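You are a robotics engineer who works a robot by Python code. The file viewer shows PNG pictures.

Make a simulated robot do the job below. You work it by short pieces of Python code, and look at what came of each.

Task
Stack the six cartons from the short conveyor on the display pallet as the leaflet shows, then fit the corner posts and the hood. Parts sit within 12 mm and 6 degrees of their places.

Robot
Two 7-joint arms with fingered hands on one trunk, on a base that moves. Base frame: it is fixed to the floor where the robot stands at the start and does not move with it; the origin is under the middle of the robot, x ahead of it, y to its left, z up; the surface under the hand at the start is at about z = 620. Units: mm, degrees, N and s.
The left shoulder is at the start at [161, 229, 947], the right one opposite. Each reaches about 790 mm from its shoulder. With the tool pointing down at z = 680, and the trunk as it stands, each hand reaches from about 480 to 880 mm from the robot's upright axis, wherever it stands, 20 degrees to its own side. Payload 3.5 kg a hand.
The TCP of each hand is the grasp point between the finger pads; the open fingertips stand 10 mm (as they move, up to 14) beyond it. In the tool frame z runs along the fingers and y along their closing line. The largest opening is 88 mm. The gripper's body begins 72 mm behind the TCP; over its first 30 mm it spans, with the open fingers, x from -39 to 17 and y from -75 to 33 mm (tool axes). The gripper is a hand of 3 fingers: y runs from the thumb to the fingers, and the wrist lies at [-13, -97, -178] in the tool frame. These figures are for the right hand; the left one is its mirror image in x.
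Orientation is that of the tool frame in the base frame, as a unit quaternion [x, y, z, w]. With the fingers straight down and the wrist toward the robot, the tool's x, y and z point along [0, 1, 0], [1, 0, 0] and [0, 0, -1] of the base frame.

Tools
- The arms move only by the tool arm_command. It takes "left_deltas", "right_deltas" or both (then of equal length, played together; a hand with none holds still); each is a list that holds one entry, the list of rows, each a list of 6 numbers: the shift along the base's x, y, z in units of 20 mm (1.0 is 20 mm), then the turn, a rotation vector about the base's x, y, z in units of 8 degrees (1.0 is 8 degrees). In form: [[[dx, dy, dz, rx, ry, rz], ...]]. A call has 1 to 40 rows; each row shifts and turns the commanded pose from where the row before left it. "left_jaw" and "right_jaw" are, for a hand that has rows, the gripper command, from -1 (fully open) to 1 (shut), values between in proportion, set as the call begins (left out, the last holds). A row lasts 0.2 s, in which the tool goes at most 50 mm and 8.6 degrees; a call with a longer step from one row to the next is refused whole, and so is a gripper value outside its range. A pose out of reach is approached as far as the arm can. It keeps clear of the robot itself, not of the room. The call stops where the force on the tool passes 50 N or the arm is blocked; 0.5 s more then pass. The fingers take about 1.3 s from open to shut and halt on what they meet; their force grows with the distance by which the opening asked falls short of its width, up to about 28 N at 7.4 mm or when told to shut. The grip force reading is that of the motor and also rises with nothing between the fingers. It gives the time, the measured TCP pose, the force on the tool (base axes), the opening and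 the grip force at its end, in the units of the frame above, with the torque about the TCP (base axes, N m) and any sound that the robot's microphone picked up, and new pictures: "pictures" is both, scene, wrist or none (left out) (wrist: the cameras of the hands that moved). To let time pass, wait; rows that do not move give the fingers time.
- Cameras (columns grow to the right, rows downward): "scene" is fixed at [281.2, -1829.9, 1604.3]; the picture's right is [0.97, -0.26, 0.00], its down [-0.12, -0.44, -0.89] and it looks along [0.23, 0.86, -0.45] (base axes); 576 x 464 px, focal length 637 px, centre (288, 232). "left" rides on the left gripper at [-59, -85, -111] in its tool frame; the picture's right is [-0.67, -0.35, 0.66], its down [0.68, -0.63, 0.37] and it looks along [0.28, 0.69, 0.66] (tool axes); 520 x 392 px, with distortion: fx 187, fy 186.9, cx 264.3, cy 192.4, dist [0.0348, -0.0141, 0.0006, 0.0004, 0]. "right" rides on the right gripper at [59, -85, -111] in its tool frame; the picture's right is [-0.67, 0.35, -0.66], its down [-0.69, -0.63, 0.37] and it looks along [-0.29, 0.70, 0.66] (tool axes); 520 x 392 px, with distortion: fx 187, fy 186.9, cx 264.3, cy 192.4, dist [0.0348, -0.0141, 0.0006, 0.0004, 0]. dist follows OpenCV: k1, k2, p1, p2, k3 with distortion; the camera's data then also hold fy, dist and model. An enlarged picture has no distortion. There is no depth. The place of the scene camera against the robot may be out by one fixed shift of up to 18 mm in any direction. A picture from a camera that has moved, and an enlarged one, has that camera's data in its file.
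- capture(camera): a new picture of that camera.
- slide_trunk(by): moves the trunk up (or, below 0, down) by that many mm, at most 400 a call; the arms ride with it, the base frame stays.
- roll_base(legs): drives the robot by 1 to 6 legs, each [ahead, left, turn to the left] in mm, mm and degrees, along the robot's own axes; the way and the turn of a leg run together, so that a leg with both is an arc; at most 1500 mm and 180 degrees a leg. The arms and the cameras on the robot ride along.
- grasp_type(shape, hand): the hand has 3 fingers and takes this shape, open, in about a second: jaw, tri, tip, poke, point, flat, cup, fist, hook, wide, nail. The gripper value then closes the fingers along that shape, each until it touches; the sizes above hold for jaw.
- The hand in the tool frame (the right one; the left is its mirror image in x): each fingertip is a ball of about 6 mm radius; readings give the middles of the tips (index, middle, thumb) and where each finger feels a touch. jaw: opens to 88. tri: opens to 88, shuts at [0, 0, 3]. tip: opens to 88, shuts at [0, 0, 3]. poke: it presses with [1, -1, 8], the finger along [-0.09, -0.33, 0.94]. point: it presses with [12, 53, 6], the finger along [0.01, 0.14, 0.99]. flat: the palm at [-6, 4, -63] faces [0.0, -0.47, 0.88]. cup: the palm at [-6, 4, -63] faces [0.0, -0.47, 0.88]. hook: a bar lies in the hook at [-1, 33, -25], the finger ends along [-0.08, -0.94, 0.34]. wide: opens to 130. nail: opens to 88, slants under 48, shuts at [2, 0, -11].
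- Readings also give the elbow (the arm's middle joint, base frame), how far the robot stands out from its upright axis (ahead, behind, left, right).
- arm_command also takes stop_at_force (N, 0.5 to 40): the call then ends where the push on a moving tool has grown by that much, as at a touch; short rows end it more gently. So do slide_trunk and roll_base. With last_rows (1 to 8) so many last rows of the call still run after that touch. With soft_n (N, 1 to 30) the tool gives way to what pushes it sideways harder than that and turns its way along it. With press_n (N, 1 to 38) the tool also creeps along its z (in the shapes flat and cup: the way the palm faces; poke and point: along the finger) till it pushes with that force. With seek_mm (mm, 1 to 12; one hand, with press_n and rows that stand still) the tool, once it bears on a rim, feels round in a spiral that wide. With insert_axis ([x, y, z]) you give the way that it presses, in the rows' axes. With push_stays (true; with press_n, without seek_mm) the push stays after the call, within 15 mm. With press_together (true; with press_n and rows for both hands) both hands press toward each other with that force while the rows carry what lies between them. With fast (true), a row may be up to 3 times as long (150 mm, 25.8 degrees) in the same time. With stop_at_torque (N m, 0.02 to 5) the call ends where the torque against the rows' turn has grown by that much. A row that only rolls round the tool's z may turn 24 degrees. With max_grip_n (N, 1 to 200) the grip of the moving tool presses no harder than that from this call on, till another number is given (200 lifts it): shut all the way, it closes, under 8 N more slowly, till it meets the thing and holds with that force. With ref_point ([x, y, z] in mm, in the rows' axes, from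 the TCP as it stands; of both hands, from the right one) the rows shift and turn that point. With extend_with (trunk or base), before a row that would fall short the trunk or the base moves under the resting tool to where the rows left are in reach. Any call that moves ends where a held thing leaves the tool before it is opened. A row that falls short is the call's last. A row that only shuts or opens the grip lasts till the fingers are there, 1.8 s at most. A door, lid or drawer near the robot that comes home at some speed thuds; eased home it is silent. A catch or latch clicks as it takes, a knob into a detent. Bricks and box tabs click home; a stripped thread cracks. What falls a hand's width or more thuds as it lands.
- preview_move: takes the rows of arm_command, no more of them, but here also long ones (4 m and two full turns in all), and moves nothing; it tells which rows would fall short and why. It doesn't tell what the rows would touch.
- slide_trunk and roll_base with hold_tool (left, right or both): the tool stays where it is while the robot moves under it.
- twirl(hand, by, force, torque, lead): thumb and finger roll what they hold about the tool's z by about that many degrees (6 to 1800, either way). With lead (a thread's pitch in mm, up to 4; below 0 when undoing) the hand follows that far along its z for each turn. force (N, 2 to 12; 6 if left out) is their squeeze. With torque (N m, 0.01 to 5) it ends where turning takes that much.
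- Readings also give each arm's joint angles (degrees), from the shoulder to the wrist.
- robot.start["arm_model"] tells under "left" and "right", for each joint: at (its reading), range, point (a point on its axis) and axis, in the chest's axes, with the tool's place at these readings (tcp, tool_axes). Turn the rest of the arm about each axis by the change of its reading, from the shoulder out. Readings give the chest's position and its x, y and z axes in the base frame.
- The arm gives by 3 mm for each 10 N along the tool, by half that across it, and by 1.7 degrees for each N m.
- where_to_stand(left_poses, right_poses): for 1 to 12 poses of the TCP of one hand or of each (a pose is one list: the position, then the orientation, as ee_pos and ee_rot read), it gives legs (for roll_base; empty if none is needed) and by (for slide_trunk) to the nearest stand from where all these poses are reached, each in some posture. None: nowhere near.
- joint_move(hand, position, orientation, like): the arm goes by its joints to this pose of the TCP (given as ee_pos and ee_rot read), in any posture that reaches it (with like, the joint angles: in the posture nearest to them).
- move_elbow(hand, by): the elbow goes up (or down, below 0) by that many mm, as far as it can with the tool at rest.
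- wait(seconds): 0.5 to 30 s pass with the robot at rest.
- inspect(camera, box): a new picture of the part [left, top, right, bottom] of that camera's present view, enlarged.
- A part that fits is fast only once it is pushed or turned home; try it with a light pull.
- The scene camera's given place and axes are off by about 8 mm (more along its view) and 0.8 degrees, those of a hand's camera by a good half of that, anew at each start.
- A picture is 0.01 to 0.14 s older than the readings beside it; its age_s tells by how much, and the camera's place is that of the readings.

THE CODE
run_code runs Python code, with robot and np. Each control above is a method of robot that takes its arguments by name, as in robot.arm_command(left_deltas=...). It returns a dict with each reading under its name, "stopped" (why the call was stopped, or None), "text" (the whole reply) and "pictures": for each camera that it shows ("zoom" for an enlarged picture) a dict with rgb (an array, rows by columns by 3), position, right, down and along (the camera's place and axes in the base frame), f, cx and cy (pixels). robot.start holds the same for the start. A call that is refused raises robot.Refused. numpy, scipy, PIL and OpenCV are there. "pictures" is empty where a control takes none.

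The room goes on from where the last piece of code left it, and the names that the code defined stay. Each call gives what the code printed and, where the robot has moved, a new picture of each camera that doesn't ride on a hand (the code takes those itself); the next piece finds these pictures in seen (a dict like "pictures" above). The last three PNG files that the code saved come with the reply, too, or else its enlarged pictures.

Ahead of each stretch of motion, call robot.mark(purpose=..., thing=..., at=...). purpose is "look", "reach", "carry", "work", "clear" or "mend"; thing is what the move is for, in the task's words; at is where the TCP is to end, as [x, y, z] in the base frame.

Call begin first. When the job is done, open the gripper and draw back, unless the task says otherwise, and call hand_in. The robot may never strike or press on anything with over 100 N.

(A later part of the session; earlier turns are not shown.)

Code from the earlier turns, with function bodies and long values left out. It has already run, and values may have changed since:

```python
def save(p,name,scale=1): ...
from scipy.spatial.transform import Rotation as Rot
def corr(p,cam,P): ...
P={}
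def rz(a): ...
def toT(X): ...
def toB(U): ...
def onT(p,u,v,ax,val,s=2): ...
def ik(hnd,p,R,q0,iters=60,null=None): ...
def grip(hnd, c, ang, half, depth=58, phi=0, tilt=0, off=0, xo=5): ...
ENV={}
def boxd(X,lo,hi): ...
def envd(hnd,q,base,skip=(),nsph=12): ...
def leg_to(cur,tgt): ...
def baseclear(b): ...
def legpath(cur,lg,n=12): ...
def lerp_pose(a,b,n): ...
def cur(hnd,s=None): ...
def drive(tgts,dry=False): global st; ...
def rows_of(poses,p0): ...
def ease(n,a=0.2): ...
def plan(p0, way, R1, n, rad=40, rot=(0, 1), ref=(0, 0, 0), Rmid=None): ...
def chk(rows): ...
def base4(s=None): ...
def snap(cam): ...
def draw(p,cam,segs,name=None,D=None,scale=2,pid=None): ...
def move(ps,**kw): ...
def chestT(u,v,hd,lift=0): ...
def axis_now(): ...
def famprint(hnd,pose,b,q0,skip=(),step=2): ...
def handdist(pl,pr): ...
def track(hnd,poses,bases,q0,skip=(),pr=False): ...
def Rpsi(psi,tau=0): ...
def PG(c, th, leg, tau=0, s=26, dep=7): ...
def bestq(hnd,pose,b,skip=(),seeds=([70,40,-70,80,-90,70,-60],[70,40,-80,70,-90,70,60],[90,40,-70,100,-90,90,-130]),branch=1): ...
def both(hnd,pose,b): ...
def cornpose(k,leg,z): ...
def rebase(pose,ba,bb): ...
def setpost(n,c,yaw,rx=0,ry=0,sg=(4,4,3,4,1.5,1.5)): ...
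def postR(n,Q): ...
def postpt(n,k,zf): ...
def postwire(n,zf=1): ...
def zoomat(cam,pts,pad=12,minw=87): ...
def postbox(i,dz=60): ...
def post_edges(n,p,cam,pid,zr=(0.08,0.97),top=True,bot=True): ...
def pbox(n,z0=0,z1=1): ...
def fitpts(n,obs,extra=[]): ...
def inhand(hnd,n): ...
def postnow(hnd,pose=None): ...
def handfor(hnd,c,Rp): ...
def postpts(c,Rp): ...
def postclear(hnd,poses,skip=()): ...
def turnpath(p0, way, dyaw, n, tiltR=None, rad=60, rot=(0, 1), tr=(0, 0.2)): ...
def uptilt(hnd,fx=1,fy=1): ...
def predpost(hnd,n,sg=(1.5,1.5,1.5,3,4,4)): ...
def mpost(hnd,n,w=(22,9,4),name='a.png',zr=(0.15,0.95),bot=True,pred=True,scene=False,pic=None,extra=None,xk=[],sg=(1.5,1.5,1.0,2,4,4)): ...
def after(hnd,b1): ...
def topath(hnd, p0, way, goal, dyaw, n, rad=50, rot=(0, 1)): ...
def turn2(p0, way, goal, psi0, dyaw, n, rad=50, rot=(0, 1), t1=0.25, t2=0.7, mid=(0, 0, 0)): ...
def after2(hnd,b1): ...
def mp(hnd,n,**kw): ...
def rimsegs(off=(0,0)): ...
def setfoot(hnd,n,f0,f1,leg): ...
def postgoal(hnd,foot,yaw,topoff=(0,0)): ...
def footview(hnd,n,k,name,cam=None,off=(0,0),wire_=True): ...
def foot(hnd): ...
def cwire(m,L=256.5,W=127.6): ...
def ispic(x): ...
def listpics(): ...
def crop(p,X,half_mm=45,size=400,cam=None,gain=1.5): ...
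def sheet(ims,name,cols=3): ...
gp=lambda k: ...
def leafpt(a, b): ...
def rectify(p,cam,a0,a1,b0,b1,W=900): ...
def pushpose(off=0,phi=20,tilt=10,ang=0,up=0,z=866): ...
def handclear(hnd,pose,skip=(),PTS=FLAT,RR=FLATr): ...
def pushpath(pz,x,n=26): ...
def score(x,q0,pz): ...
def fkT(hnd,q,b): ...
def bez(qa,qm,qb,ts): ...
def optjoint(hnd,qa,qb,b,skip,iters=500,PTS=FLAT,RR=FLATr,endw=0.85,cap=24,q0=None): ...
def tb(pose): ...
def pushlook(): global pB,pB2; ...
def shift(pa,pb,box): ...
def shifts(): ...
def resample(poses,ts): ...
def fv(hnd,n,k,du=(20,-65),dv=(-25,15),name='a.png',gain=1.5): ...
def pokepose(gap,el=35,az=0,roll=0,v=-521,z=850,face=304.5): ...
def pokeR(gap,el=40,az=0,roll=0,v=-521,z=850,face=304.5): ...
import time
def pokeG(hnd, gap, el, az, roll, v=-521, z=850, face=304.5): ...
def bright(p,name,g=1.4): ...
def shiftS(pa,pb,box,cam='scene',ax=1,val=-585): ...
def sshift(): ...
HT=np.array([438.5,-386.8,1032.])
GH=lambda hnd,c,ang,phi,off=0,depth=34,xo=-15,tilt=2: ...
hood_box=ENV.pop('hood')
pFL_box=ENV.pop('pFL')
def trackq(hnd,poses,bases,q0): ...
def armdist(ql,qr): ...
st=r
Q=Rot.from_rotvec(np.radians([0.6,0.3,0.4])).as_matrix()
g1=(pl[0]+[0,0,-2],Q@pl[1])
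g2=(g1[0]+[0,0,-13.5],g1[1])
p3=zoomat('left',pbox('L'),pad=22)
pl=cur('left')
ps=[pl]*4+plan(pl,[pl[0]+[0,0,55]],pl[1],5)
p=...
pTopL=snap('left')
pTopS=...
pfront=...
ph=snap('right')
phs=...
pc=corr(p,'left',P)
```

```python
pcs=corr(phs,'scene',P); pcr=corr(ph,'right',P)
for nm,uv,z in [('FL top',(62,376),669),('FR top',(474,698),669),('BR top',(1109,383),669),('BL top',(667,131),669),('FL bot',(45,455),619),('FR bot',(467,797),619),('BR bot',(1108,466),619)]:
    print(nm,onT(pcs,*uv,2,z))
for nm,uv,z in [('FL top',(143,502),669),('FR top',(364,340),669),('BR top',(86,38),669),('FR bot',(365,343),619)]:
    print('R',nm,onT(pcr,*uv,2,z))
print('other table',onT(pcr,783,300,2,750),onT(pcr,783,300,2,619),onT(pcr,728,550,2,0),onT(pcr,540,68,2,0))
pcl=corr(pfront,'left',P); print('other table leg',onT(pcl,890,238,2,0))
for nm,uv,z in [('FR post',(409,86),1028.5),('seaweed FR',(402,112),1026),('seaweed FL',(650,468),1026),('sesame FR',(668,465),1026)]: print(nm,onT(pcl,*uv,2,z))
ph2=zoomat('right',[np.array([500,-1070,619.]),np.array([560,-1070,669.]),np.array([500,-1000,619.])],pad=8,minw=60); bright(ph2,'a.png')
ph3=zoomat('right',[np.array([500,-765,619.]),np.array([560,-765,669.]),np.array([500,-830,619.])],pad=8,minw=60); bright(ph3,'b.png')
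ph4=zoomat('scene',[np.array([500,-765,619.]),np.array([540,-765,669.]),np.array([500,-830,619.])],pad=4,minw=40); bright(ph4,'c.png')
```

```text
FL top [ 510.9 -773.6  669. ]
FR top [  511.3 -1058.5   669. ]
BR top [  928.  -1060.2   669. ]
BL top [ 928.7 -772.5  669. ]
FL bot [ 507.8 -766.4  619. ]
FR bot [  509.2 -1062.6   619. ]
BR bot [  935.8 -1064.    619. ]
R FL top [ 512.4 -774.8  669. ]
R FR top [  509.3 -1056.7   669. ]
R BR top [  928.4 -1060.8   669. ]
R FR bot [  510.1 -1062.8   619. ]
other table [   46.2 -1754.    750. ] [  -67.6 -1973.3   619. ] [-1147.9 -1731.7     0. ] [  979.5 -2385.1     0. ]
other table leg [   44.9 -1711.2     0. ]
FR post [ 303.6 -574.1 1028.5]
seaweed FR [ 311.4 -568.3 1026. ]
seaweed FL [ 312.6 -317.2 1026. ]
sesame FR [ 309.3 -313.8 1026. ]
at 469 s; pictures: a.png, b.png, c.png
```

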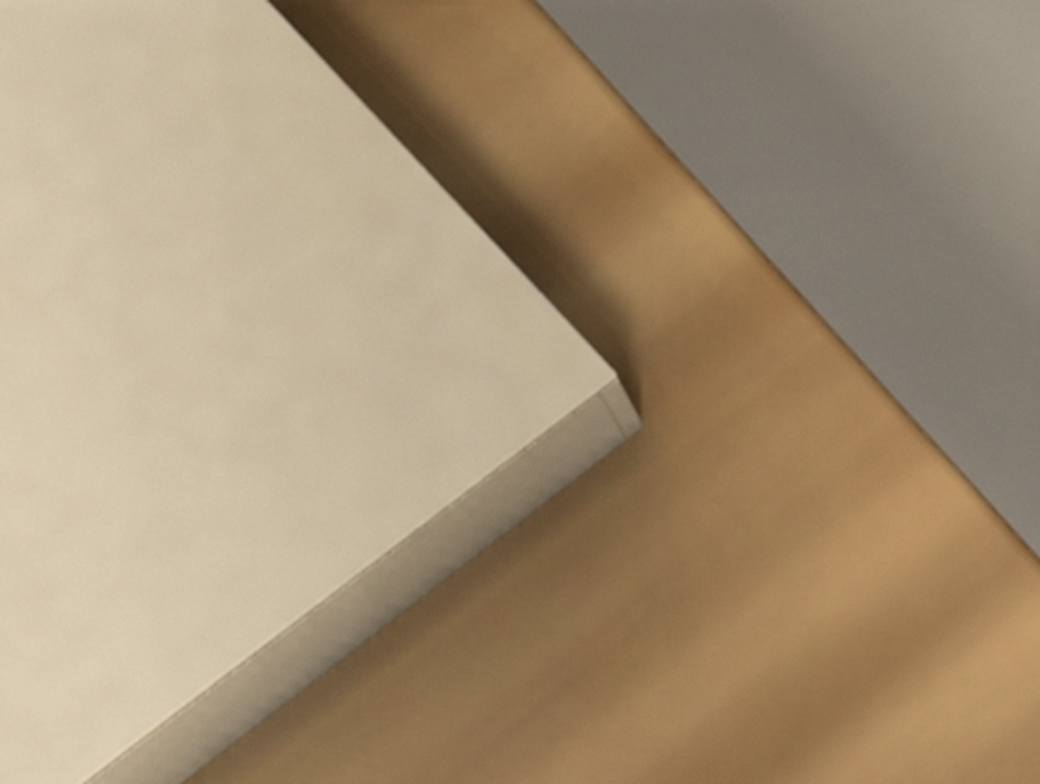

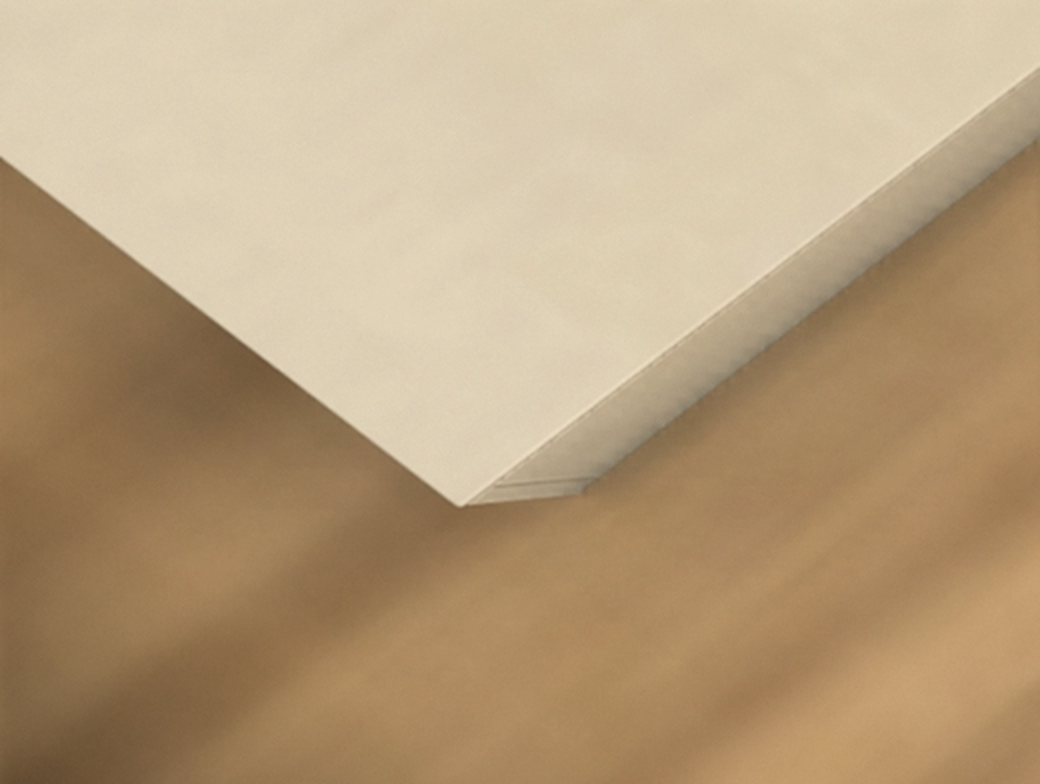

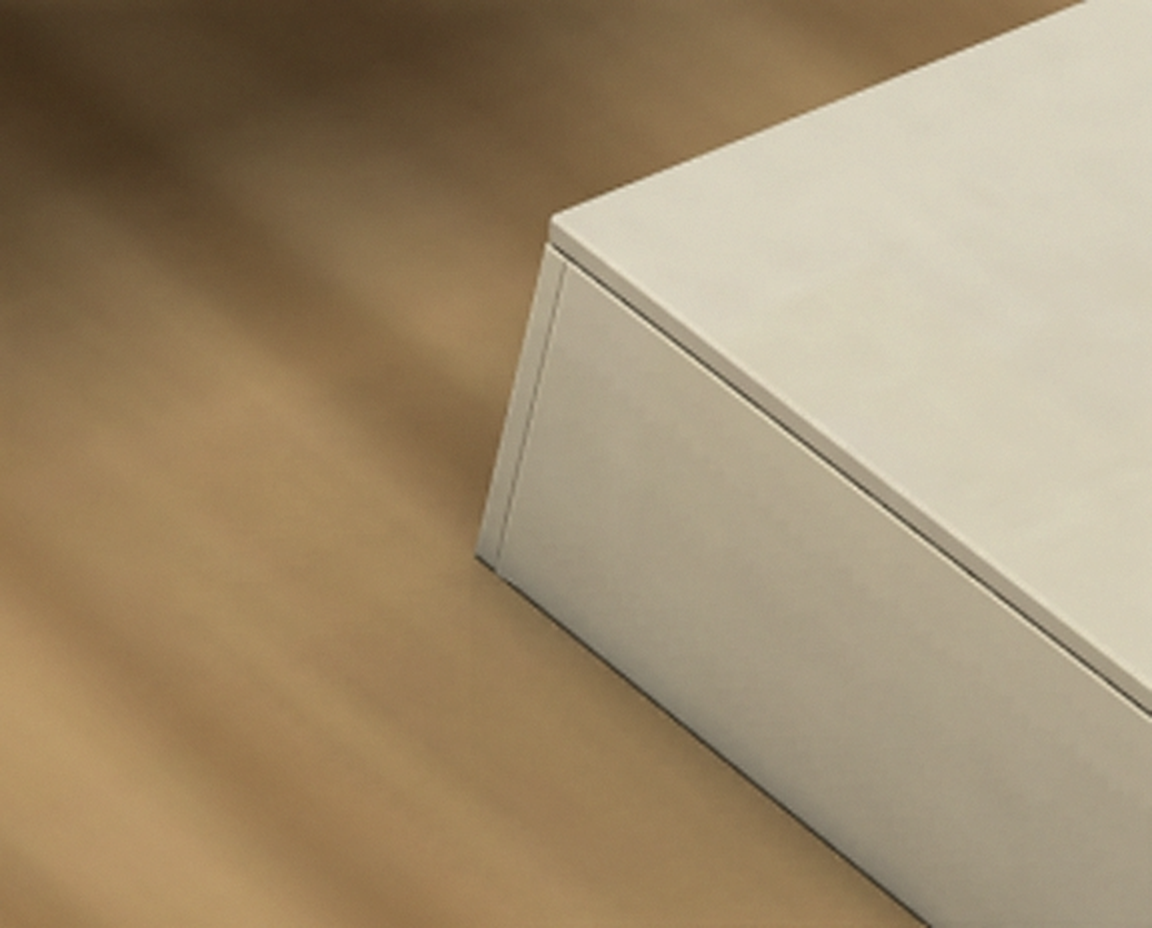

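```python
HC=np.array([719.7,-916.3,669.])
GH=lambda hnd,c,ang,phi,off=0,depth=23,xo=0,tilt=2: grip(hnd,c,ang,145.7,depth=depth,phi=phi,tilt=tilt,off=off,xo=xo)
hood_box=ENV.pop('hood',hood_box)
t0=time.time(); res=[]
SL=([90,40,-60,60,-110,70,-115],[60,40,-20,60,-130,80,-115]); SR=([100,40,-85,70,-100,50,-70],)
for b4 in [(u,v,hd,L) for v in (-1040,-1090) for hd in (0,8) for u,L in ((-25,0),(-25,40),(-10,85),(5,130))]:
    bc=baseclear(b4[:3])
    for phi in (20,30,40):
        l=bestq('left',GH('left',HC,90,phi),b4,seeds=SL); r_=bestq('right',GH('right',HC,90,phi),b4,seeds=SR)
        if l and r_: res.append((min(l[0],r_[0]),b4,bc,phi,l[0],l[1].astype(int).tolist(),l[2][:2],r_[0],r_[1].astype(int).tolist()))
res.sort(key=lambda x:-x[0])
for x in res[:20]: print(x)
print(time.time()-t0)
```

```text
(41, (-25, -1090, 0, 40), (69, 95), 20, 41, [69, 49, -26, 54, -123, 86, -117], (42, 'pFR'), 48, [104, 25, -92, 50, -85, 46, -66])
(41, (-10, -1090, 0, 85), (54, 80), 30, 41, [56, 45, -27, 54, -115, 66, -119], (41, 'pFR'), 44, [91, 21, -91, 50, -102, 31, -53])
(38, (-25, -1090, 8, 40), (67, 90), 30, 38, [70, 39, -25, 55, -126, 76, -118], (40, 'pFR'), 47, [102, 44, -98, 77, -117, 32, -26])
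(36, (-10, -1040, 8, 85), (46, 71), 30, 36, [66, 28, -26, 45, -128, 68, -118], (38, 'pFR'), 50, [87, 44, -93, 72, -114, 27, -36])
(36, (-10, -1090, 8, 85), (52, 76), 30, 36, [78, 40, -70, 38, -74, 52, -126], (53, 'pFR'), 48, [92, 36, -99, 66, -113, 26, -30])
(35, (5, -1090, 0, 130), (39, 65), 40, 44, [48, 43, -33, 52, -98, 45, -128], (44, 'pFR'), 35, [83, 15, -99, 46, -129, 16, -21])
(35, (-25, -1090, 8, 40), (67, 90), 20, 35, [103, 43, -112, 37, -38, 60, -128], (62, 'pBR'), 62, [97, 42, -84, 67, -102, 47, -53])
(34, (-10, -1040, 0, 85), (54, 80), 20, 34, [65, 38, -27, 46, -125, 78, -115], (34, 'pFR'), 40, [79, 19, -51, 42, -123, 61, -83])
(34, (5, -1040, 0, 130), (39, 65), 30, 34, [53, 34, -24, 49, -123, 62, -118], (34, 'pFR'), 43, [75, 21, -74, 45, -109, 34, -69])
(32, (5, -1090, 0, 130), (39, 65), 30, 41, [66, 48, -72, 43, -63, 44, -129], (49, 'pFR'), 32, [89, 10, -114, 34, -54, 20, -77])
(31, (5, -1040, 0, 130), (39, 65), 40, 35, [44, 30, -12, 57, -129, 56, -123], (42, 'pFR'), 31, [76, 24, -87, 54, -133, 19, -32])
(31, (-25, -1040, 8, 40), (61, 86), 20, 31, [107, 41, -115, 44, -36, 52, -119], (31, 'pFR'), 60, [92, 49, -78, 72, -104, 50, -58])
(31, (-25, -1090, 8, 0), (67, 90), 20, 31, [81, 42, -24, 56, -133, 95, -116], (36, 'pFR'), 58, [106, 50, -84, 79, -106, 52, -46])
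(28, (-25, -1090, 0, 40), (69, 95), 30, 28, [57, 44, -8, 67, -136, 84, -118], (39, 'pallet'), 51, [104, 30, -96, 64, -105, 33, -41])
(28, (-10, -1090, 0, 85), (54, 80), 20, 37, [81, 51, -84, 39, -62, 59, -125], (60, 'pBR'), 28, [98, 12, -109, 30, -54, 41, -85])
(28, (-10, -1090, 0, 85), (54, 80), 40, 39, [47, 43, -18, 63, -117, 57, -120], (39, 'pFR'), 28, [91, 23, -97, 59, -136, 23, -15])
(27, (-10, -1040, 0, 85), (54, 80), 40, 27, [45, 32, -8, 68, -137, 65, -117], (31, 'pallet'), 27, [83, 32, -86, 66, -137, 27, -28])
(25, (-10, -1040, 0, 85), (54, 80), 30, 25, [53, 33, -10, 60, -139, 76, -117], (33, 'pFR'), 52, [89, 29, -91, 58, -101, 30, -54])
(25, (5, -1040, 8, 130), (31, 56), 30, 25, [83, 28, -114, 27, -18, 41, -141], (59, 'pBR'), 52, [77, 37, -89, 62, -112, 25, -43])
(25, (-25, -1090, 0, 40), (69, 95), 40, 29, [49, 42, -4, 75, -133, 72, -118], (29, 'pallet'), 25, [101, 32, -97, 72, -139, 30, -12])
14.651807308197021
at 469 s; pictures: none, as the robot has not moved
```

```python
ENV['hood']=hood_box
b0=base4(); H1=(-25,-1080,2)
lg=leg_to(b0[:3],H1); bp=legpath(b0[:3],lg)
for hnd in ('left','right'):
    print(hnd,min(handclear(hnd,rebase(cur(hnd),b0,b_))[0] for b_ in bp),min(envd(hnd,np.array(st[hnd+'_joint angles']),(*b_,b0[3]),(),10)[0] for b_ in bp))
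drive([H1],dry=True)
robot.mark(purpose='reach',thing='hood',at=toB(GH('right',HC,90,22)[0]).tolist())
for hnd in ('left','right'):
    r=robot.grasp_type(shape='flat',hand=hnd); st=r
r=drive([H1])
save(snap('left'),'a.png',2); save(snap('right'),'b.png',2)
```

```text
left 93 120
right 329 326
legs [[154.28843209112986, -469.72303499075724, 2.049999999999997]] clear [69. 94.]
legs [[154.28843209112986, -469.72303499075724, 2.049999999999997]] clear [69. 94.]
stopped: None t 474.5 base [  -31.3 -1084.1     2.2] trunk [-172.0, 282.0]
  left [ 465.2 -639.6 1094.3] F [-0.8 -0.7  0.3] q [110.  82. -94.  46. -80. 141.  35.] op 0.1 0.2
  right [  573.8 -1446.9  1089.2] F [-0.3 -0.4  0.9] q [ 133.   70. -118.   64. -106.  115. -122.] op 0.1 0.1
at 475 s; pictures: scene, a.png, b.png
```

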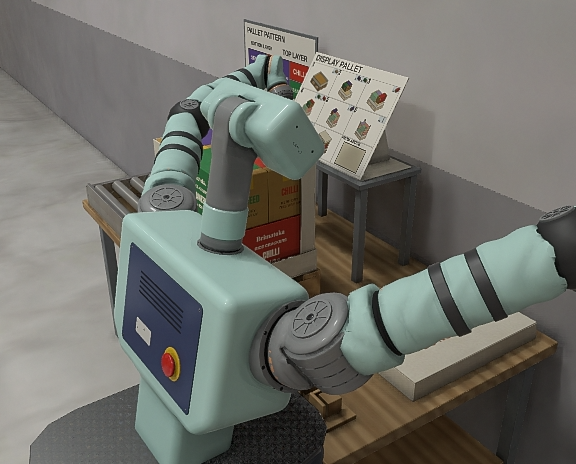

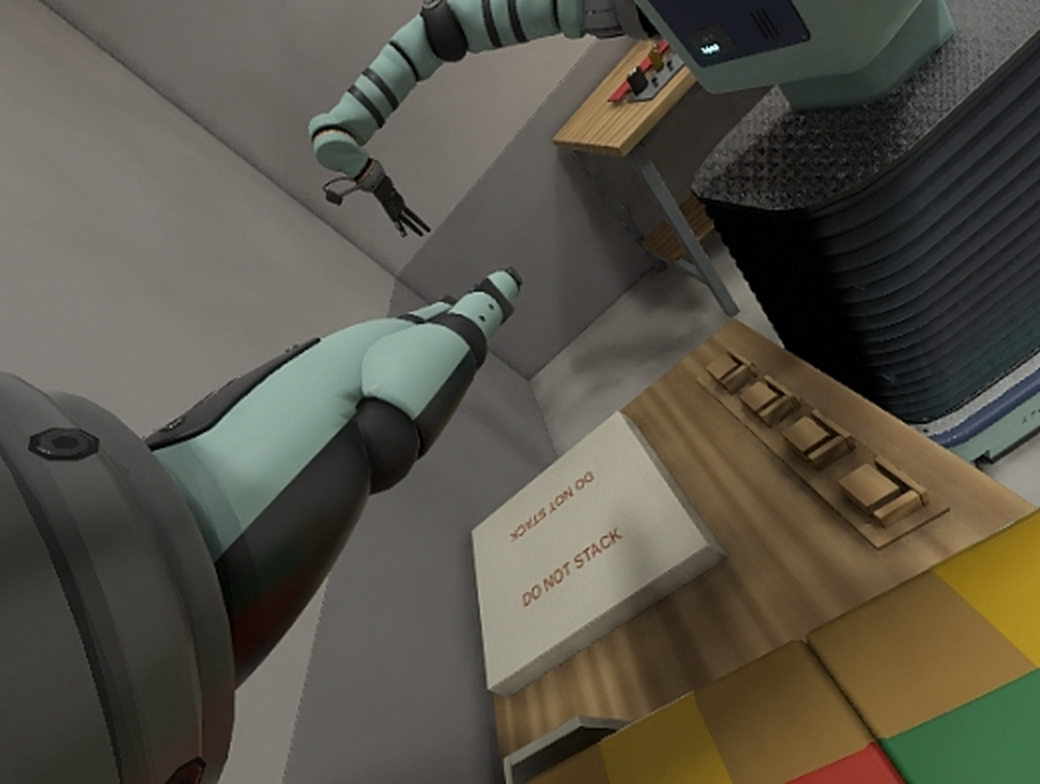

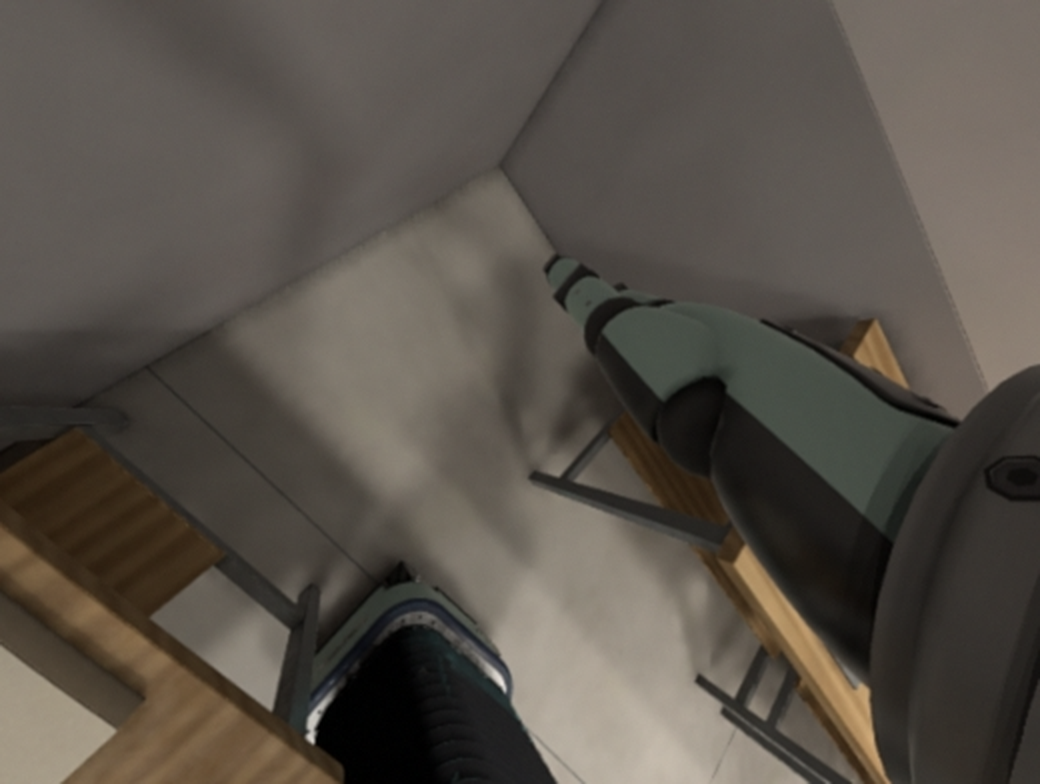

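```python
phl=zoomat('left',[np.array([500,-1070,619.]),np.array([940,-1070,619.]),np.array([500,-765,669.]),np.array([940,-765,669.])],pad=6); save(phl,'a.png',2)
b1=base4(); bL=(*b1[:3],35); PHI=22
hood_box=ENV.pop('hood',hood_box)
for hnd,seed in (('left',[70,49,-26,54,-123,86,-117]),('right',[104,25,-92,50,-85,46,-66])):
    print(hnd,'grasp'); famprint(hnd,GH(hnd,HC,90,PHI),bL,seed,step=3)
    print(hnd,'pre'); famprint(hnd,GH(hnd,HC+[-15,0,160],90,PHI,off=22),b1,seed,step=3)
ENV['hood']=hood_box
```

```text
left grasp
   [ 116.   50. -145.   54.    3.   48. -143.] m2 self135 (63, 'pBR', 6) [ 381. -722. 1012.]
   [ 112.   54. -132.   54.  -14.   47. -134.] m15 self143 (59, 'pBR', 6) [ 373. -704. 1001.]
   [ 107.   57. -118.   54.  -31.   48. -126.] m29 self151 (43, 'pFR', 3) [ 365. -688.  987.]
   [ 101.   59. -103.   54.  -47.   51. -119.] m44 self157 (30, 'pFR', 3) [ 357. -676.  969.]
   [  94.   59.  -88.   54.  -63.   55. -114.] m52 self162 (21, 'pFR', 3) [ 350. -668.  949.]
   [  87.   58.  -73.   54.  -78.   61. -112.] m52 self166 (17, 'pFR', 3) [ 344. -664.  925.]
   [  81.   56.  -57.   54.  -94.   68. -111.] m52 self167 (18, 'pFR', 3) [ 339. -665.  901.]
   [  75.   52.  -41.   54. -109.   76. -113.] m52 self165 (25, 'pFR', 3) [ 335. -672.  876.]
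   [  72.   46.  -27.   53. -124.   84. -116.] m40 self161 (38, 'pFR', 3) [ 334. -685.  853.]
   [  69.   40.  -13.   53. -140.   92. -121.] m24 self155 (57, 'pFR', 3) [ 335. -704.  833.]
   [  69.   34.    1.   53. -156.  100. -128.] m8 self148 (64, 'pBR', 6) [ 338. -726.  818.]
left pre
   [ 104.   44. -141.   35.   -6.   64. -142.] m6 self142 (41, 'pBR', 7) [ 341. -732. 1112.]
   [ 100.   47. -126.   36.  -23.   64. -136.] m21 self147 (41, 'pBR', 7) [ 336. -720. 1104.]
   [  96.   50. -110.   36.  -40.   65. -131.] m34 self151 (41, 'pBR', 7) [ 331. -709. 1092.]
   [  92.   50.  -94.   36.  -56.   68. -127.] m34 self155 (41, 'pBR', 7) [ 327. -702. 1079.]
   [  87.   50.  -78.   36.  -73.   72. -125.] m34 self157 (41, 'pBR', 6) [ 323. -698. 1064.]
   [  82.   49.  -62.   36.  -89.   77. -124.] m34 self158 (41, 'pBR', 6) [ 321. -698. 1047.]
   [  78.   46.  -46.   35. -105.   83. -125.] m33 self157 (41, 'pBR', 7) [ 320. -702. 1032.]
   [  76.   43.  -31.   35. -122.   88. -127.] m33 self155 (41, 'pBR', 7) [ 321. -710. 1017.]
   [  74.   38.  -15.   35. -139.   94. -130.] m25 self151 (41, 'pBR', 7) [ 322. -721. 1005.]
   [  73.   34.   -0.   35. -155.  100. -135.] m9 self147 (41, 'pBR', 7) [ 325. -734.  997.]
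right grasp
   [ 125.   20. -144.   57.    4.   24. -100.] m3 self78 (191, 'table', 7) [  417. -1248.  1024.]
   [ 123.   23. -137.   58.  -15.   24.  -88.] m10 self85 (191, 'table', 7) [  421. -1264.  1018.]
   [ 120.   26. -128.   58.  -34.   25.  -77.] m19 self92 (191, 'table', 7) [  423. -1279.  1008.]
   [ 116.   28. -119.   58.  -53.   29.  -67.] m28 self99 (191, 'table', 7) [  426. -1295.   994.]
   [ 111.   31. -107.   58.  -71.   34.  -61.] m40 self108 (191, 'table', 7) [  426. -1310.   975.]
   [105.  32. -94.  58. -88.  42. -59.] m53 self116 (191, 'table', 7) [  425. -1323.   950.]
   [  98.   31.  -80.   58. -104.   50.  -60.] m54 self122 (191, 'table', 7) [  420. -1331.   921.]
   [  92.   29.  -65.   58. -119.   59.  -64.] m45 self125 (191, 'table', 7) [  413. -1331.   891.]
   [  86.   25.  -50.   58. -133.   68.  -70.] m31 self123 (191, 'table', 7) [  403. -1323.   861.]
   [  81.   20.  -36.   57. -147.   76.  -77.] m17 self118 (191, 'table', 7) [  392. -1308.   836.]
   [  77.   13.  -22.   57. -161.   84.  -85.] m3 self110 (189, 'table', 6) [  379. -1286.   816.]
right pre
   [ 117.   20. -143.   50.   -2.   35. -101.] m4 self90 (331, 'wall', 7) [  372. -1261.  1148.]
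   [ 114.   23. -132.   50.  -21.   35.  -91.] m15 self98 (331, 'wall', 7) [  376. -1278.  1140.]
   [ 111.   26. -121.   50.  -39.   37.  -83.] m26 self105 (331, 'wall', 7) [  379. -1294.  1128.]
   [ 106.   28. -109.   50.  -58.   41.  -76.] m38 self112 (331, 'wall', 7) [  380. -1308.  1112.]
   [101.  29. -96.  50. -76.  47. -72.] m48 self118 (331, 'wall', 7) [  381. -1320.  1091.]
   [ 95.  29. -82.  50. -93.  54. -71.] m48 self122 (331, 'wall', 7) [  379. -1326.  1067.]
   [  89.   28.  -67.   50. -109.   62.  -73.] m48 self124 (331, 'wall', 7) [  375. -1327.  1041.]
   [  84.   24.  -52.   50. -124.   70.  -77.] m40 self123 (331, 'wall', 7) [  370. -1321.  1015.]
   [  80.   20.  -38.   50. -140.   78.  -82.] m24 self118 (331, 'wall', 7) [  363. -1309.   993.]
   [  77.   14.  -23.   50. -155.   85.  -89.] m9 self111 (331, 'wall', 7) [  355. -1291.   974.]
at 475 s; pictures: a.png
```

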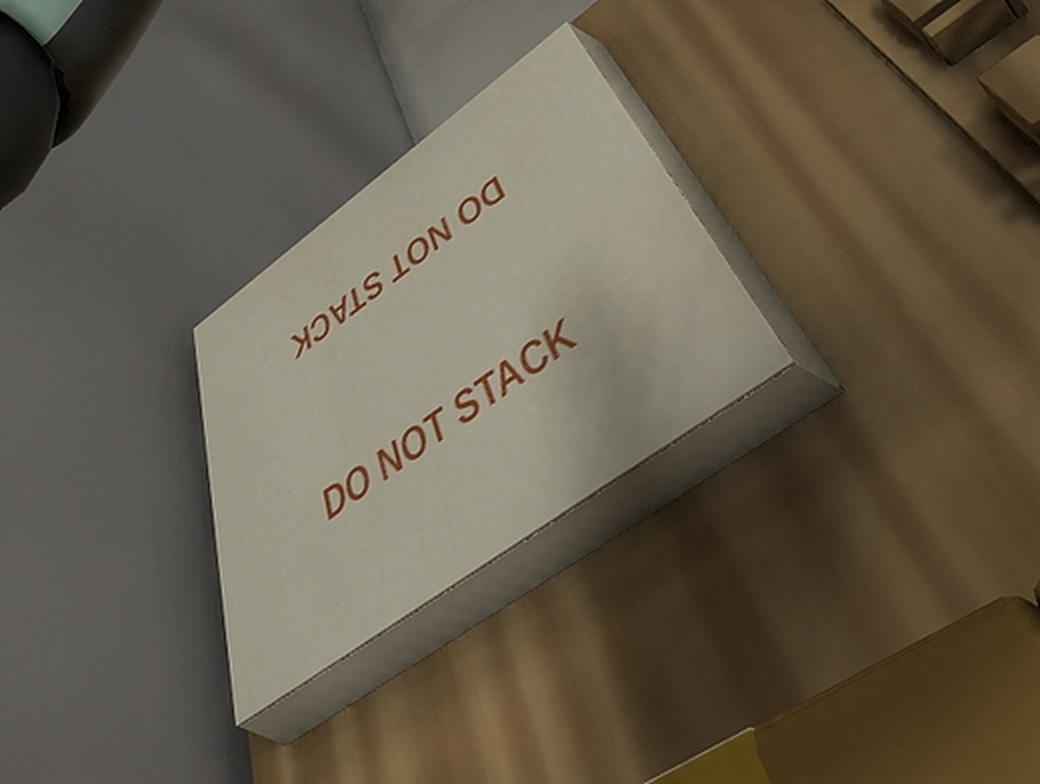

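```python
pcl=corr(phl,'left',P)
cs_=np.array([onT(pcl,*uv,2,669) for uv in [(794,362),(569,22),(194,329),(236,726)]]); print(cs_,cs_.mean(0))
print(onT(pcl,844,390,2,619),onT(pcl,286,745,2,619))
preL=GH('left',HC+[-15,0,160],90,PHI,off=14); preR=GH('right',HC+[-15,0,160],90,PHI,off=20)
c_,Rc=chestT(*b1)
qEL,e=ik('left',Rc.T@(preL[0]-c_),Rc.T@preL[1],[99,48,-120,36,-29,64,-134]); print(qEL.round(0),e)
qER,e=ik('right',Rc.T@(preR[0]-c_),Rc.T@preR[1],[104,28,-103,50,-66,44,-74]); print(qER.round(0),e)
qL=np.array(st['left_joint angles']); qR=np.array(st['right_joint angles'])
bsL,qmL=optjoint('left',qL,qEL,b1,skip=(),iters=300,cap=40); print(bsL,qmL.round(0))
N=32; ts=ease(N)
def jpath(hnd,qa,qm,qb,b,ts):
    d0=cur(hnd)[0]-fkT(hnd,qa,b)[0]
    return [(p_[0]+d0*(1-t),p_[1]) for p_,t in zip([fkT(hnd,q,b) for q in bez(qa,qm,qb,ts)],ts)]
psL=jpath('left',qL,qmL,qEL,b1,ts)
psR=plan(cur('right'),[[650,-1150,980],preR[0]],preR[1],N,rad=120)
for hnd,ps in (('left',psL),('right',psR)):
    q,i=track(hnd,ps,[b1]*N,st[hnd+'_joint angles'],pr=(hnd=='left')); print(hnd,q.round(0),i,[handclear(hnd,p_)[0] for p_ in ps],chk(rows_of(ps,cur(hnd))))
print([handdist(a,b) for a,b in zip(psL,psR)])
```

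```text
[[  510.8  -775.    669. ]
 [  508.5 -1059.8   669. ]
 [  926.  -1061.7   669. ]
 [  927.4  -776.2   669. ]] [ 718.2 -918.2  669. ]
[ 506.  -771.7  619. ] [ 933.8 -772.1  619. ]
[ 100.   48. -120.   38.  -29.   63. -132.] 0.06766446362360158
[ 104.   29. -103.   50.  -66.   43.  -74.] 0.05140509537758559
37.988024755581854 [107.  69. -69.  39. -53.  92. -46.]
[112.  81. -94.  45. -80. 142.  33.] 0 173 (126, 'pFR', 3) (126, 'pFR', 3)
[112.  81. -93.  45. -80. 140.  31.] 0 172 (125, 'pFR', 3) (125, 'pFR', 3)
[111.  80. -92.  45. -79. 138.  28.] 0 172 (124, 'pFR', 3) (124, 'pFR', 3)
[111.  79. -91.  44. -78. 136.  24.] 0 171 (123, 'pFR', 3) (123, 'pFR', 3)
[110.  79. -89.  44. -76. 133.  19.] 0 170 (121, 'pFR', 3) (121, 'pFR', 3)
[110.  78. -87.  44. -75. 130.  13.] 0 169 (118, 'pFR', 3) (118, 'pFR', 3)
[109.  76. -85.  43. -74. 126.   7.] 0 168 (115, 'pFR', 3) (115, 'pFR', 3)
[108.  75. -83.  43. -72. 123.   1.] 0 167 (113, 'pFR', 3) (113, 'pFR', 3)
[107.  74. -82.  42. -71. 120.  -4.] 0 167 (110, 'pFR', 3) (110, 'pFR', 3)
[107.  73. -80.  42. -70. 117. -10.] 0 166 (106, 'pFR', 3) (106, 'pFR', 3)
[106.  72. -78.  42. -69. 114. -16.] 0 165 (103, 'pFR', 3) (103, 'pFR', 3)
[105.  71. -77.  41. -69. 111. -22.] 0 164 (100, 'pFR', 3) (100, 'pFR', 3)
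[104.  70. -76.  41. -68. 108. -27.] 0 164 (96, 'pFR', 3) (96, 'pFR', 3)
[103.  68. -74.  41. -68. 106. -33.] 0 163 (92, 'pFR', 3) (92, 'pFR', 3)
[102.  67. -73.  40. -67. 103. -39.] 0 163 (89, 'pFR', 3) (89, 'pFR', 3)
[101.  66. -72.  40. -67. 100. -45.] 0 162 (85, 'pFR', 3) (85, 'pFR', 3)
[100.  65. -71.  40. -67.  98. -50.] 0 162 (82, 'pFR', 3) (82, 'pFR', 3)
[ 99.  63. -71.  40. -67.  95. -56.] 0 161 (78, 'pFR', 3) (78, 'pFR', 3)
[ 98.  62. -70.  39. -67.  93. -62.] 0 161 (75, 'pFR', 3) (75, 'pFR', 3)
[ 97.  61. -70.  39. -68.  91. -67.] 0 160 (72, 'pFR', 3) (72, 'pFR', 3)
[ 96.  60. -69.  39. -68.  88. -73.] 0 160 (69, 'pFR', 3) (69, 'pFR', 3)
[ 94.  58. -69.  39. -69.  86. -79.] 0 160 (66, 'pFR', 3) (66, 'pFR', 3)
[ 93.  57. -69.  39. -70.  84. -84.] 0 159 (63, 'pFR', 3) (63, 'pFR', 3)
[ 92.  56. -69.  39. -71.  82. -90.] 0 159 (58, 'pBR', 6) (58, 'pBR', 6)
[ 91.  55. -70.  38. -72.  80. -96.] 0 159 (52, 'pBR', 6) (52, 'pBR', 6)
[  90.   54.  -70.   38.  -73.   78. -101.] 0 159 (47, 'pBR', 7) (47, 'pBR', 7)
[  89.   53.  -71.   38.  -74.   77. -107.] 0 158 (44, 'pBR', 7) (44, 'pBR', 7)
[  88.   52.  -71.   38.  -75.   75. -112.] 0 158 (43, 'pBR', 6) (43, 'pBR', 6)
[  87.   51.  -72.   38.  -76.   74. -116.] 0 158 (44, 'pBR', 6) (44, 'pBR', 6)
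[  86.   51.  -73.   38.  -77.   73. -119.] 0 158 (45, 'pBR', 6) (45, 'pBR', 6)
[  86.   50.  -73.   38.  -78.   73. -121.] 0 158 (46, 'pBR', 6) (46, 'pBR', 6)
[  85.   50.  -73.   38.  -78.   72. -122.] 0 158 (47, 'pBR', 6) (47, 'pBR', 6)
left [  85.   50.  -73.   38.  -78.   72. -122.] {'err': np.float64(0.1), 'margin': 22, 'self': 158, 'env': (43, 'pBR', 6)} [130, 131, 130, 129, 127, 124, 119, 114, 110, 106, 104, 102, 100, 101, 103, 106, 109, 105, 98, 92, 86, 82, 78, 76, 76, 77, 81, 83, 84, 85, 85, 86] (np.float64(22.8), np.float64(9.2))
right [ 96.  29. -84.  50. -90.  53. -71.] {'err': np.float64(0.1), 'margin': 29, 'self': 121, 'env': (270, 'hood', 8)} [331, 331, 329, 328, 326, 323, 321, 319, 316, 314, 312, 310, 307, 305, 303, 301, 299, 297, 294, 292, 281, 263, 245, 228, 210, 192, 174, 159, 147, 138, 132, 128] (np.float64(17.6), np.float64(1.6))
[677, 670, 661, 649, 634, 617, 600, 583, 567, 550, 534, 518, 503, 488, 474, 460, 448, 436, 426, 416, 408, 395, 381, 369, 359, 349, 341, 335, 330, 324, 319, 316]
at 475 s; pictures: none, as the robot has not moved
```

```python
N=36; ts=ease(N)
psL=jpath('left',qL,qmL,qEL,b1,ts)
psR=plan(cur('right'),[[650,-1150,980],preR[0]],preR[1],N,rad=120)
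robot.mark(purpose='reach',thing='hood',at=toB(GH('left',HC,90,PHI)[0]).tolist())
r=move({'left':psL,'right':psR})
print(toT(r['left_elbow']),toT(r['right_elbow']))
save(snap('left'),'a.png',2); save(snap('right'),'b.png',2)
```

```text
stopped: None t 482.8 base [  -31.3 -1084.      2.2] trunk [-172.0, 282.0]
  left [ 679.4 -799.2  870.1] F [ 0.3 -0.2 -0.4] q [  84.   50.  -72.   38.  -80.   72. -122.] op 0.1 0.0
  right [  680.1 -1040.    866.9] F [ 0.2 -0.2 -0.1] q [ 95.  29. -83.  51. -92.  52. -70.] op 0.1 0.1
   err left [-0.1  1.   1.9] [-0.1 -0.   0.4]
   err right [ 0.5 -1.6 -1.3] [-0.1 -0.2 -0.3]
[ 317.2 -696.7 1059.1] [  377.6 -1325.2  1072.7]
at 483 s; pictures: scene, a.png, b.png
```

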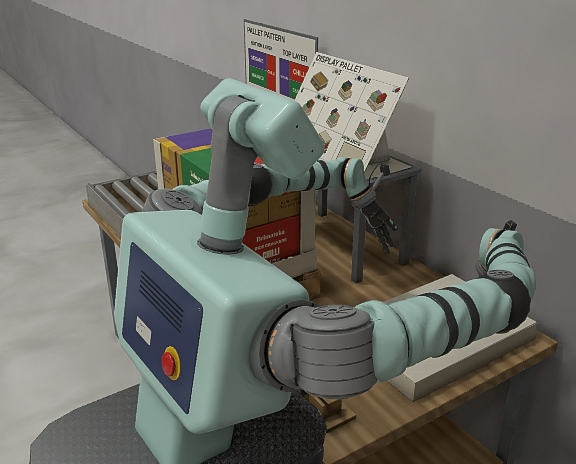

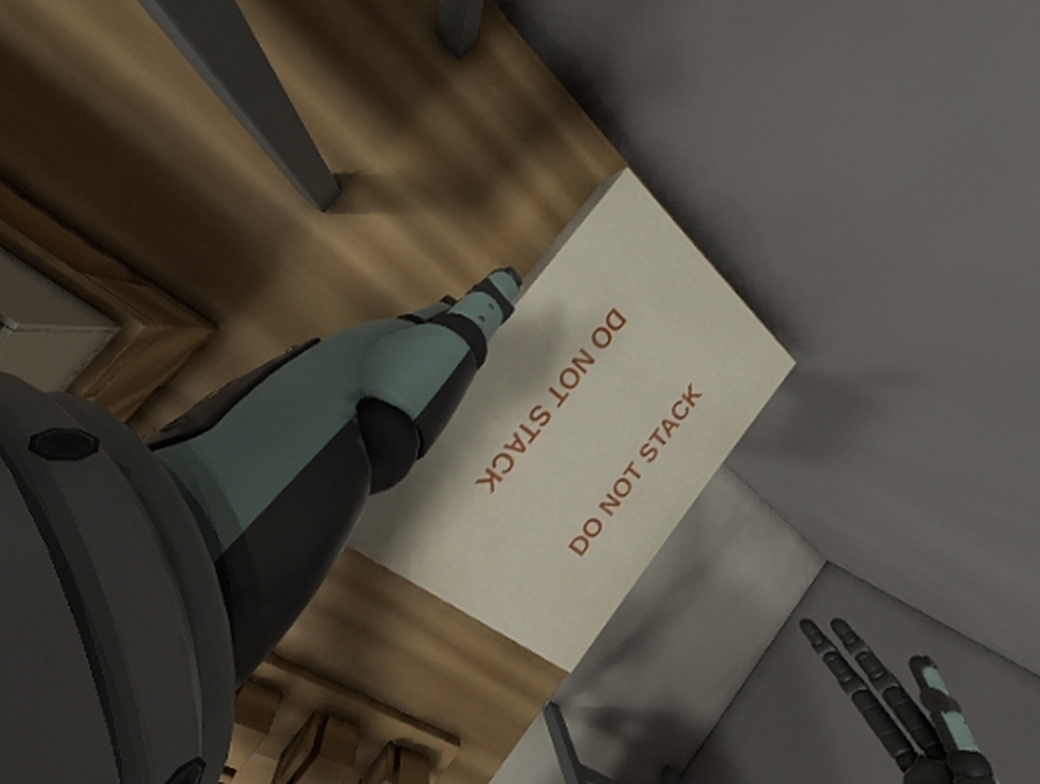

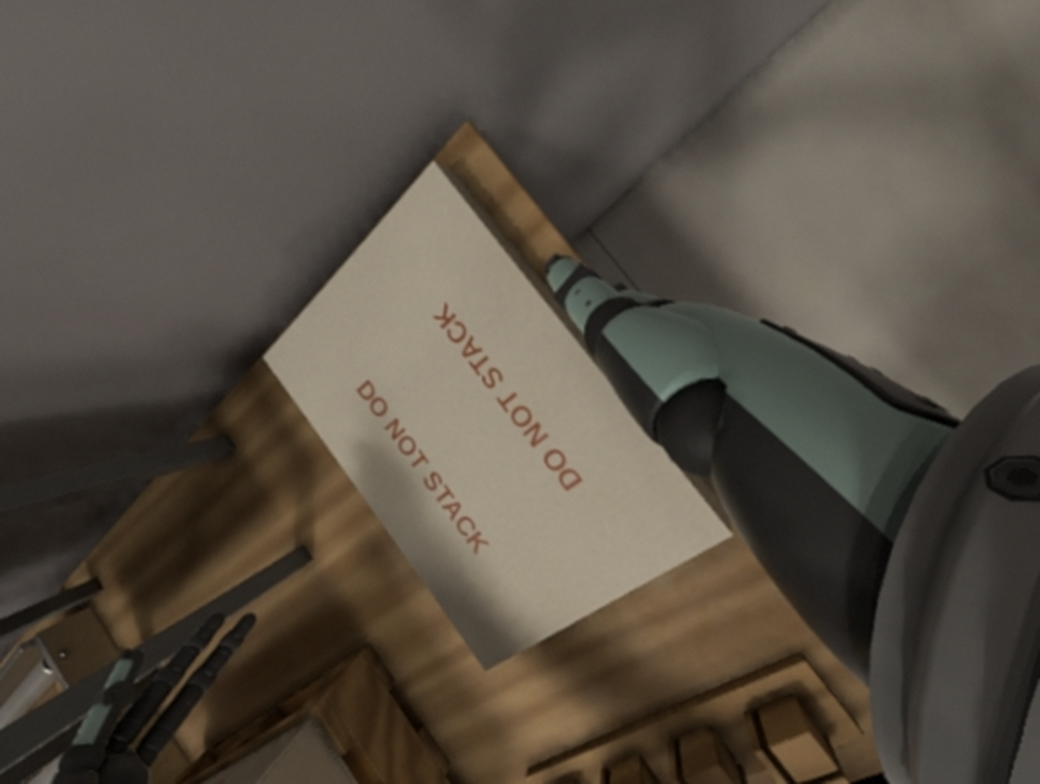

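```python
pa=corr(snap('left'),'left',P); pb=corr(snap('right'),'right',P)
L_={'BL':(627,168),'BR':(796,363),'FR':(570,673)}; R_={'BR':(436,161),'BL':(263,357),'FL':(487,670),'FR':(733,538)}
for k,uv in L_.items(): print('L',k,onT(pa,*uv,2,669))
for k,uv in R_.items(): print('R',k,onT(pb,*uv,2,669))
def hoodpts(c,R):
    g=[[x,y,z] for x in np.linspace(-214,214,7) for y in np.linspace(-149,149,5) for z in (0,-50)]
    return np.array(c)+np.array(g)@R.T
def hoodclear(c,R,skip=('hood',)):
    X=hoodpts(c,R); return min((int(boxd(X,*ENV[n]).min()),n) for n in ENV if n not in skip)
def simcarry(qs,c0,R0,segs,hold):
    # segs: list of (hood poses, bases)
    for nm,path,bases in segs:
        out=[nm]
        for hnd in ('left','right'):
            poses=[(c+Q@hold[hnd][0],Q@hold[hnd][1]) for c,Q in path]
            qs[hnd],i=track(hnd,poses,bases,qs[hnd],skip=('hood',)); out+=[qs[hnd].round(0).astype(int).tolist(),i['err'],i['margin'],i['self'],i['env'][:2]]
        print(*out,min(hoodclear(c,Q) for c,Q in path[1:]))
    return qs
hold={h_:(GH(h_,HC,90,PHI)[0]-HC,GH(h_,HC,90,PHI)[1]) for h_ in ('left','right')}
c_,Rc=chestT(*bL); q0={}
for hnd,seed in (('left',[107,57,-118,54,-31,48,-126]),('right',[98,31,-80,58,-104,50,-60])):
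    g=GH(hnd,HC,90,PHI); q0[hnd]=ik(hnd,Rc.T@(g[0]-c_),Rc.T@g[1],seed)[0]
I=np.eye(3)
for H2 in [(-15,-690,62),(-15,-740,62),(-15,-690,70)]:
  for LT in (200,260):
    print(H2,LT,baseclear(H2))
    c1=HC+[-45,-15,70]; seg1=('lift',plan((HC,I),[HC+[0,0,30],c1],I,6),[bL]*6)
    Ls=np.linspace(35,LT,7)[1:]; seg2=('trunk',[(c1+[0,0,L-35],I) for L in Ls],[(*bL[:3],L) for L in Ls]); c2_=seg2[1][-1][0]
    bT=(*bL[:3],LT); end=rebase((HT+[0,0,85],rz(90)),H2,bT)
    seg3=('turn',plan((c2_,I),[[c2_[0]-60,c2_[1]-120,1080],end[0]],end[1],10,rad=100,rot=(0.2,1)),[bT]*10)
    bp=legpath(bL[:3],leg_to(bL[:3],H2))[::2]; seg4=('drive',[rebase(end,bT,b_) for b_ in bp],[(*b_,LT) for b_ in bp])
    seg5=('down',lerp_pose((HT+[0,0,85],rz(90)),(HT,rz(90)),3),[(*H2,LT)]*3)
    simcarry(dict(q0),HC,I,[seg1,seg2,seg3,seg4,seg5],hold)
```

```text
L BL [ 925.6 -773.7  669. ]
L BR [  926.3 -1060.    669. ]
L FR [  509.2 -1059.2   669. ]
R BR [  926.2 -1061.6   669. ]
R BL [ 927.  -774.7  669. ]
R FL [ 511.5 -777.8  669. ]
R FR [  509.2 -1059.6   669. ]
(-15, -690, 62) 200 (245, 68)
lift [123, 68, -126, 78, -36, 41, -112] 0.1 21 150 (18, 'pFR') [104, 44, -81, 81, -110, 55, -45] 0.1 54 122 (162, 'table') (25, 'table')
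trunk [98, 49, -120, 47, -30, 55, -126] 0.3 23 150 (39, 'pFR') [90, 28, -80, 52, -96, 54, -68] 0.2 50 124 (250, 'table') (96, 'wall')
turn [170, 14, -123, 99, -51, 36, 12] 40.3 0 -21 (109, 'pBR') [96, 88, -78, 70, -79, 110, -152] 0.1 20 130 (313, 'wall') (117, 'wall')
drive [169, 15, -120, 99, -58, 38, 15] 2.3 0 -19 (193, 'pFR') [93, 88, -72, 70, -82, 112, -152] 0.1 20 185 (138, 'leaf5') (35, 'leaf2')
down [169, 4, -126, 103, -60, 21, 33] 0.2 1 -34 (120, 'T_seaweed') [81, 88, -72, 76, -75, 97, -150] 0.1 21 189 (119, 'T_chilli') (-45, 'T_chilli')
(-15, -690, 62) 260 (245, 68)
lift [123, 68, -126, 78, -36, 41, -112] 0.1 21 150 (18, 'pFR') [104, 44, -81, 81, -110, 55, -45] 0.1 54 122 (162, 'table') (25, 'table')
trunk [90, 40, -119, 30, -30, 65, -131] 0.3 23 145 (47, 'pFR') [87, 20, -79, 38, -91, 57, -79] 0.2 36 115 (260, 'table') (96, 'wall')
turn [170, -3, -135, 99, -4, 18, -16] 23.9 0 -38 (146, 'pBR') [84, 83, -77, 68, -76, 102, -153] 0.2 19 124 (315, 'wall') (121, 'wall')
drive [168, 2, -131, 99, -33, 20, 8] 17.2 0 -39 (193, 'pFR') [80, 82, -69, 68, -80, 104, -152] 0.1 19 188 (138, 'leaf5') (35, 'leaf2')
down [166, -11, -135, 100, -29, 6, 17] 0.1 2 -40 (120, 'T_seaweed') [69, 80, -69, 70, -76, 92, -152] 0.1 20 190 (119, 'T_chilli') (-45, 'T_chilli')
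(-15, -740, 62) 200 (222, 68)
lift [123, 68, -126, 78, -36, 41, -112] 0.1 21 150 (18, 'pFR') [104, 44, -81, 81, -110, 55, -45] 0.1 54 122 (162, 'table') (25, 'table')
trunk [98, 49, -120, 47, -30, 55, -126] 0.3 23 150 (39, 'pFR') [90, 28, -80, 52, -96, 54, -68] 0.2 50 124 (250, 'table') (96, 'wall')
turn [170, 11, -134, 97, -29, 29, -8] 24.5 0 -21 (108, 'pBR') [99, 78, -80, 59, -81, 112, -153] 0.1 19 129 (313, 'wall') (116, 'wall')
drive [169, 14, -130, 97, -42, 32, 0] 9.5 0 -19 (193, 'pFR') [97, 78, -76, 59, -83, 113, -153] 0.1 19 175 (137, 'leaf5') (27, 'leaf2')
down [167, 3, -135, 101, -40, 15, 13] 0.1 1 -25 (120, 'T_seaweed') [86, 79, -74, 65, -78, 99, -150] 0.1 20 179 (119, 'T_chilli') (-45, 'T_chilli')
(-15, -740, 62) 260 (222, 68)
lift [123, 68, -126, 78, -36, 41, -112] 0.1 21 150 (18, 'pFR') [104, 44, -81, 81, -110, 55, -45] 0.1 54 122 (162, 'table') (25, 'table')
trunk [90, 40, -119, 30, -30, 65, -131] 0.3 23 145 (47, 'pFR') [87, 20, -79, 38, -91, 57, -79] 0.2 36 115 (260, 'table') (96, 'wall')
turn [167, -1, -141, 96, 0, 18, -26] 0.2 2 -24 (144, 'pBR') [88, 73, -79, 56, -78, 104, -155] 0.2 17 123 (314, 'wall') (119, 'wall')
drive [167, 0, -140, 96, -2, 18, -24] 0.2 3 -24 (193, 'pFR') [86, 72, -74, 56, -82, 106, -154] 0.1 17 178 (137, 'leaf5') (27, 'leaf2')
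down [160, -9, -142, 97, 2, 5, -19] 0.1 5 -20 (120, 'T_seaweed') [76, 70, -73, 58, -78, 95, -154] 0.1 18 180 (119, 'T_chilli') (-45, 'T_chilli')
(-15, -690, 70) 200 (218, 76)
lift [123, 68, -126, 78, -36, 41, -112] 0.1 21 150 (18, 'pFR') [104, 44, -81, 81, -110, 55, -45] 0.1 54 122 (162, 'table') (25, 'table')
trunk [98, 49, -120, 47, -30, 55, -126] 0.3 23 150 (39, 'pFR') [90, 28, -80, 52, -96, 54, -68] 0.2 50 124 (250, 'table') (96, 'wall')
turn [170, 9, -118, 92, -47, 37, 4] 29.2 0 -29 (113, 'pBR') [91, 102, -76, 77, -77, 109, -152] 0.2 20 130 (314, 'wall') (120, 'wall')
drive [168, 11, -115, 92, -55, 40, 9] 1.6 0 -29 (192, 'pFR') [81, 102, -64, 77, -79, 111, -152] 0.2 20 197 (135, 'leaf5') (17, 'leaf2')
down [168, 0, -121, 96, -57, 24, 25] 0.2 2 -35 (120, 'T_seaweed') [71, 102, -68, 82, -68, 93, -151] 0.1 21 199 (119, 'T_chilli') (-45, 'T_chilli')
(-15, -690, 70) 260 (218, 76)
lift [123, 68, -126, 78, -36, 41, -112] 0.1 21 150 (18, 'pFR') [104, 44, -81, 81, -110, 55, -45] 0.1 54 122 (162, 'table') (25, 'table')
trunk [90, 40, -119, 30, -30, 65, -131] 0.3 23 145 (47, 'pFR') [87, 20, -79, 38, -91, 57, -79] 0.2 36 115 (260, 'table') (96, 'wall')
turn [170, -5, -130, 92, -7, 21, -18] 18.5 0 -41 (149, 'pBR') [77, 97, -75, 76, -72, 98, -152] 0.1 20 125 (316, 'wall') (125, 'wall')
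drive [167, -1, -125, 93, -33, 23, 2] 11.5 0 -41 (192, 'pFR') [63, 96, -56, 76, -78, 102, -151] 0.1 20 198 (135, 'leaf5') (17, 'leaf2')
down [166, -13, -130, 93, -29, 9, 11] 0.1 3 -43 (120, 'T_seaweed') [53, 93, -58, 78, -72, 89, -151] 0.1 21 202 (119, 'T_chilli') (-45, 'T_chilli')
at 483 s; pictures: none, as the robot has not moved
```

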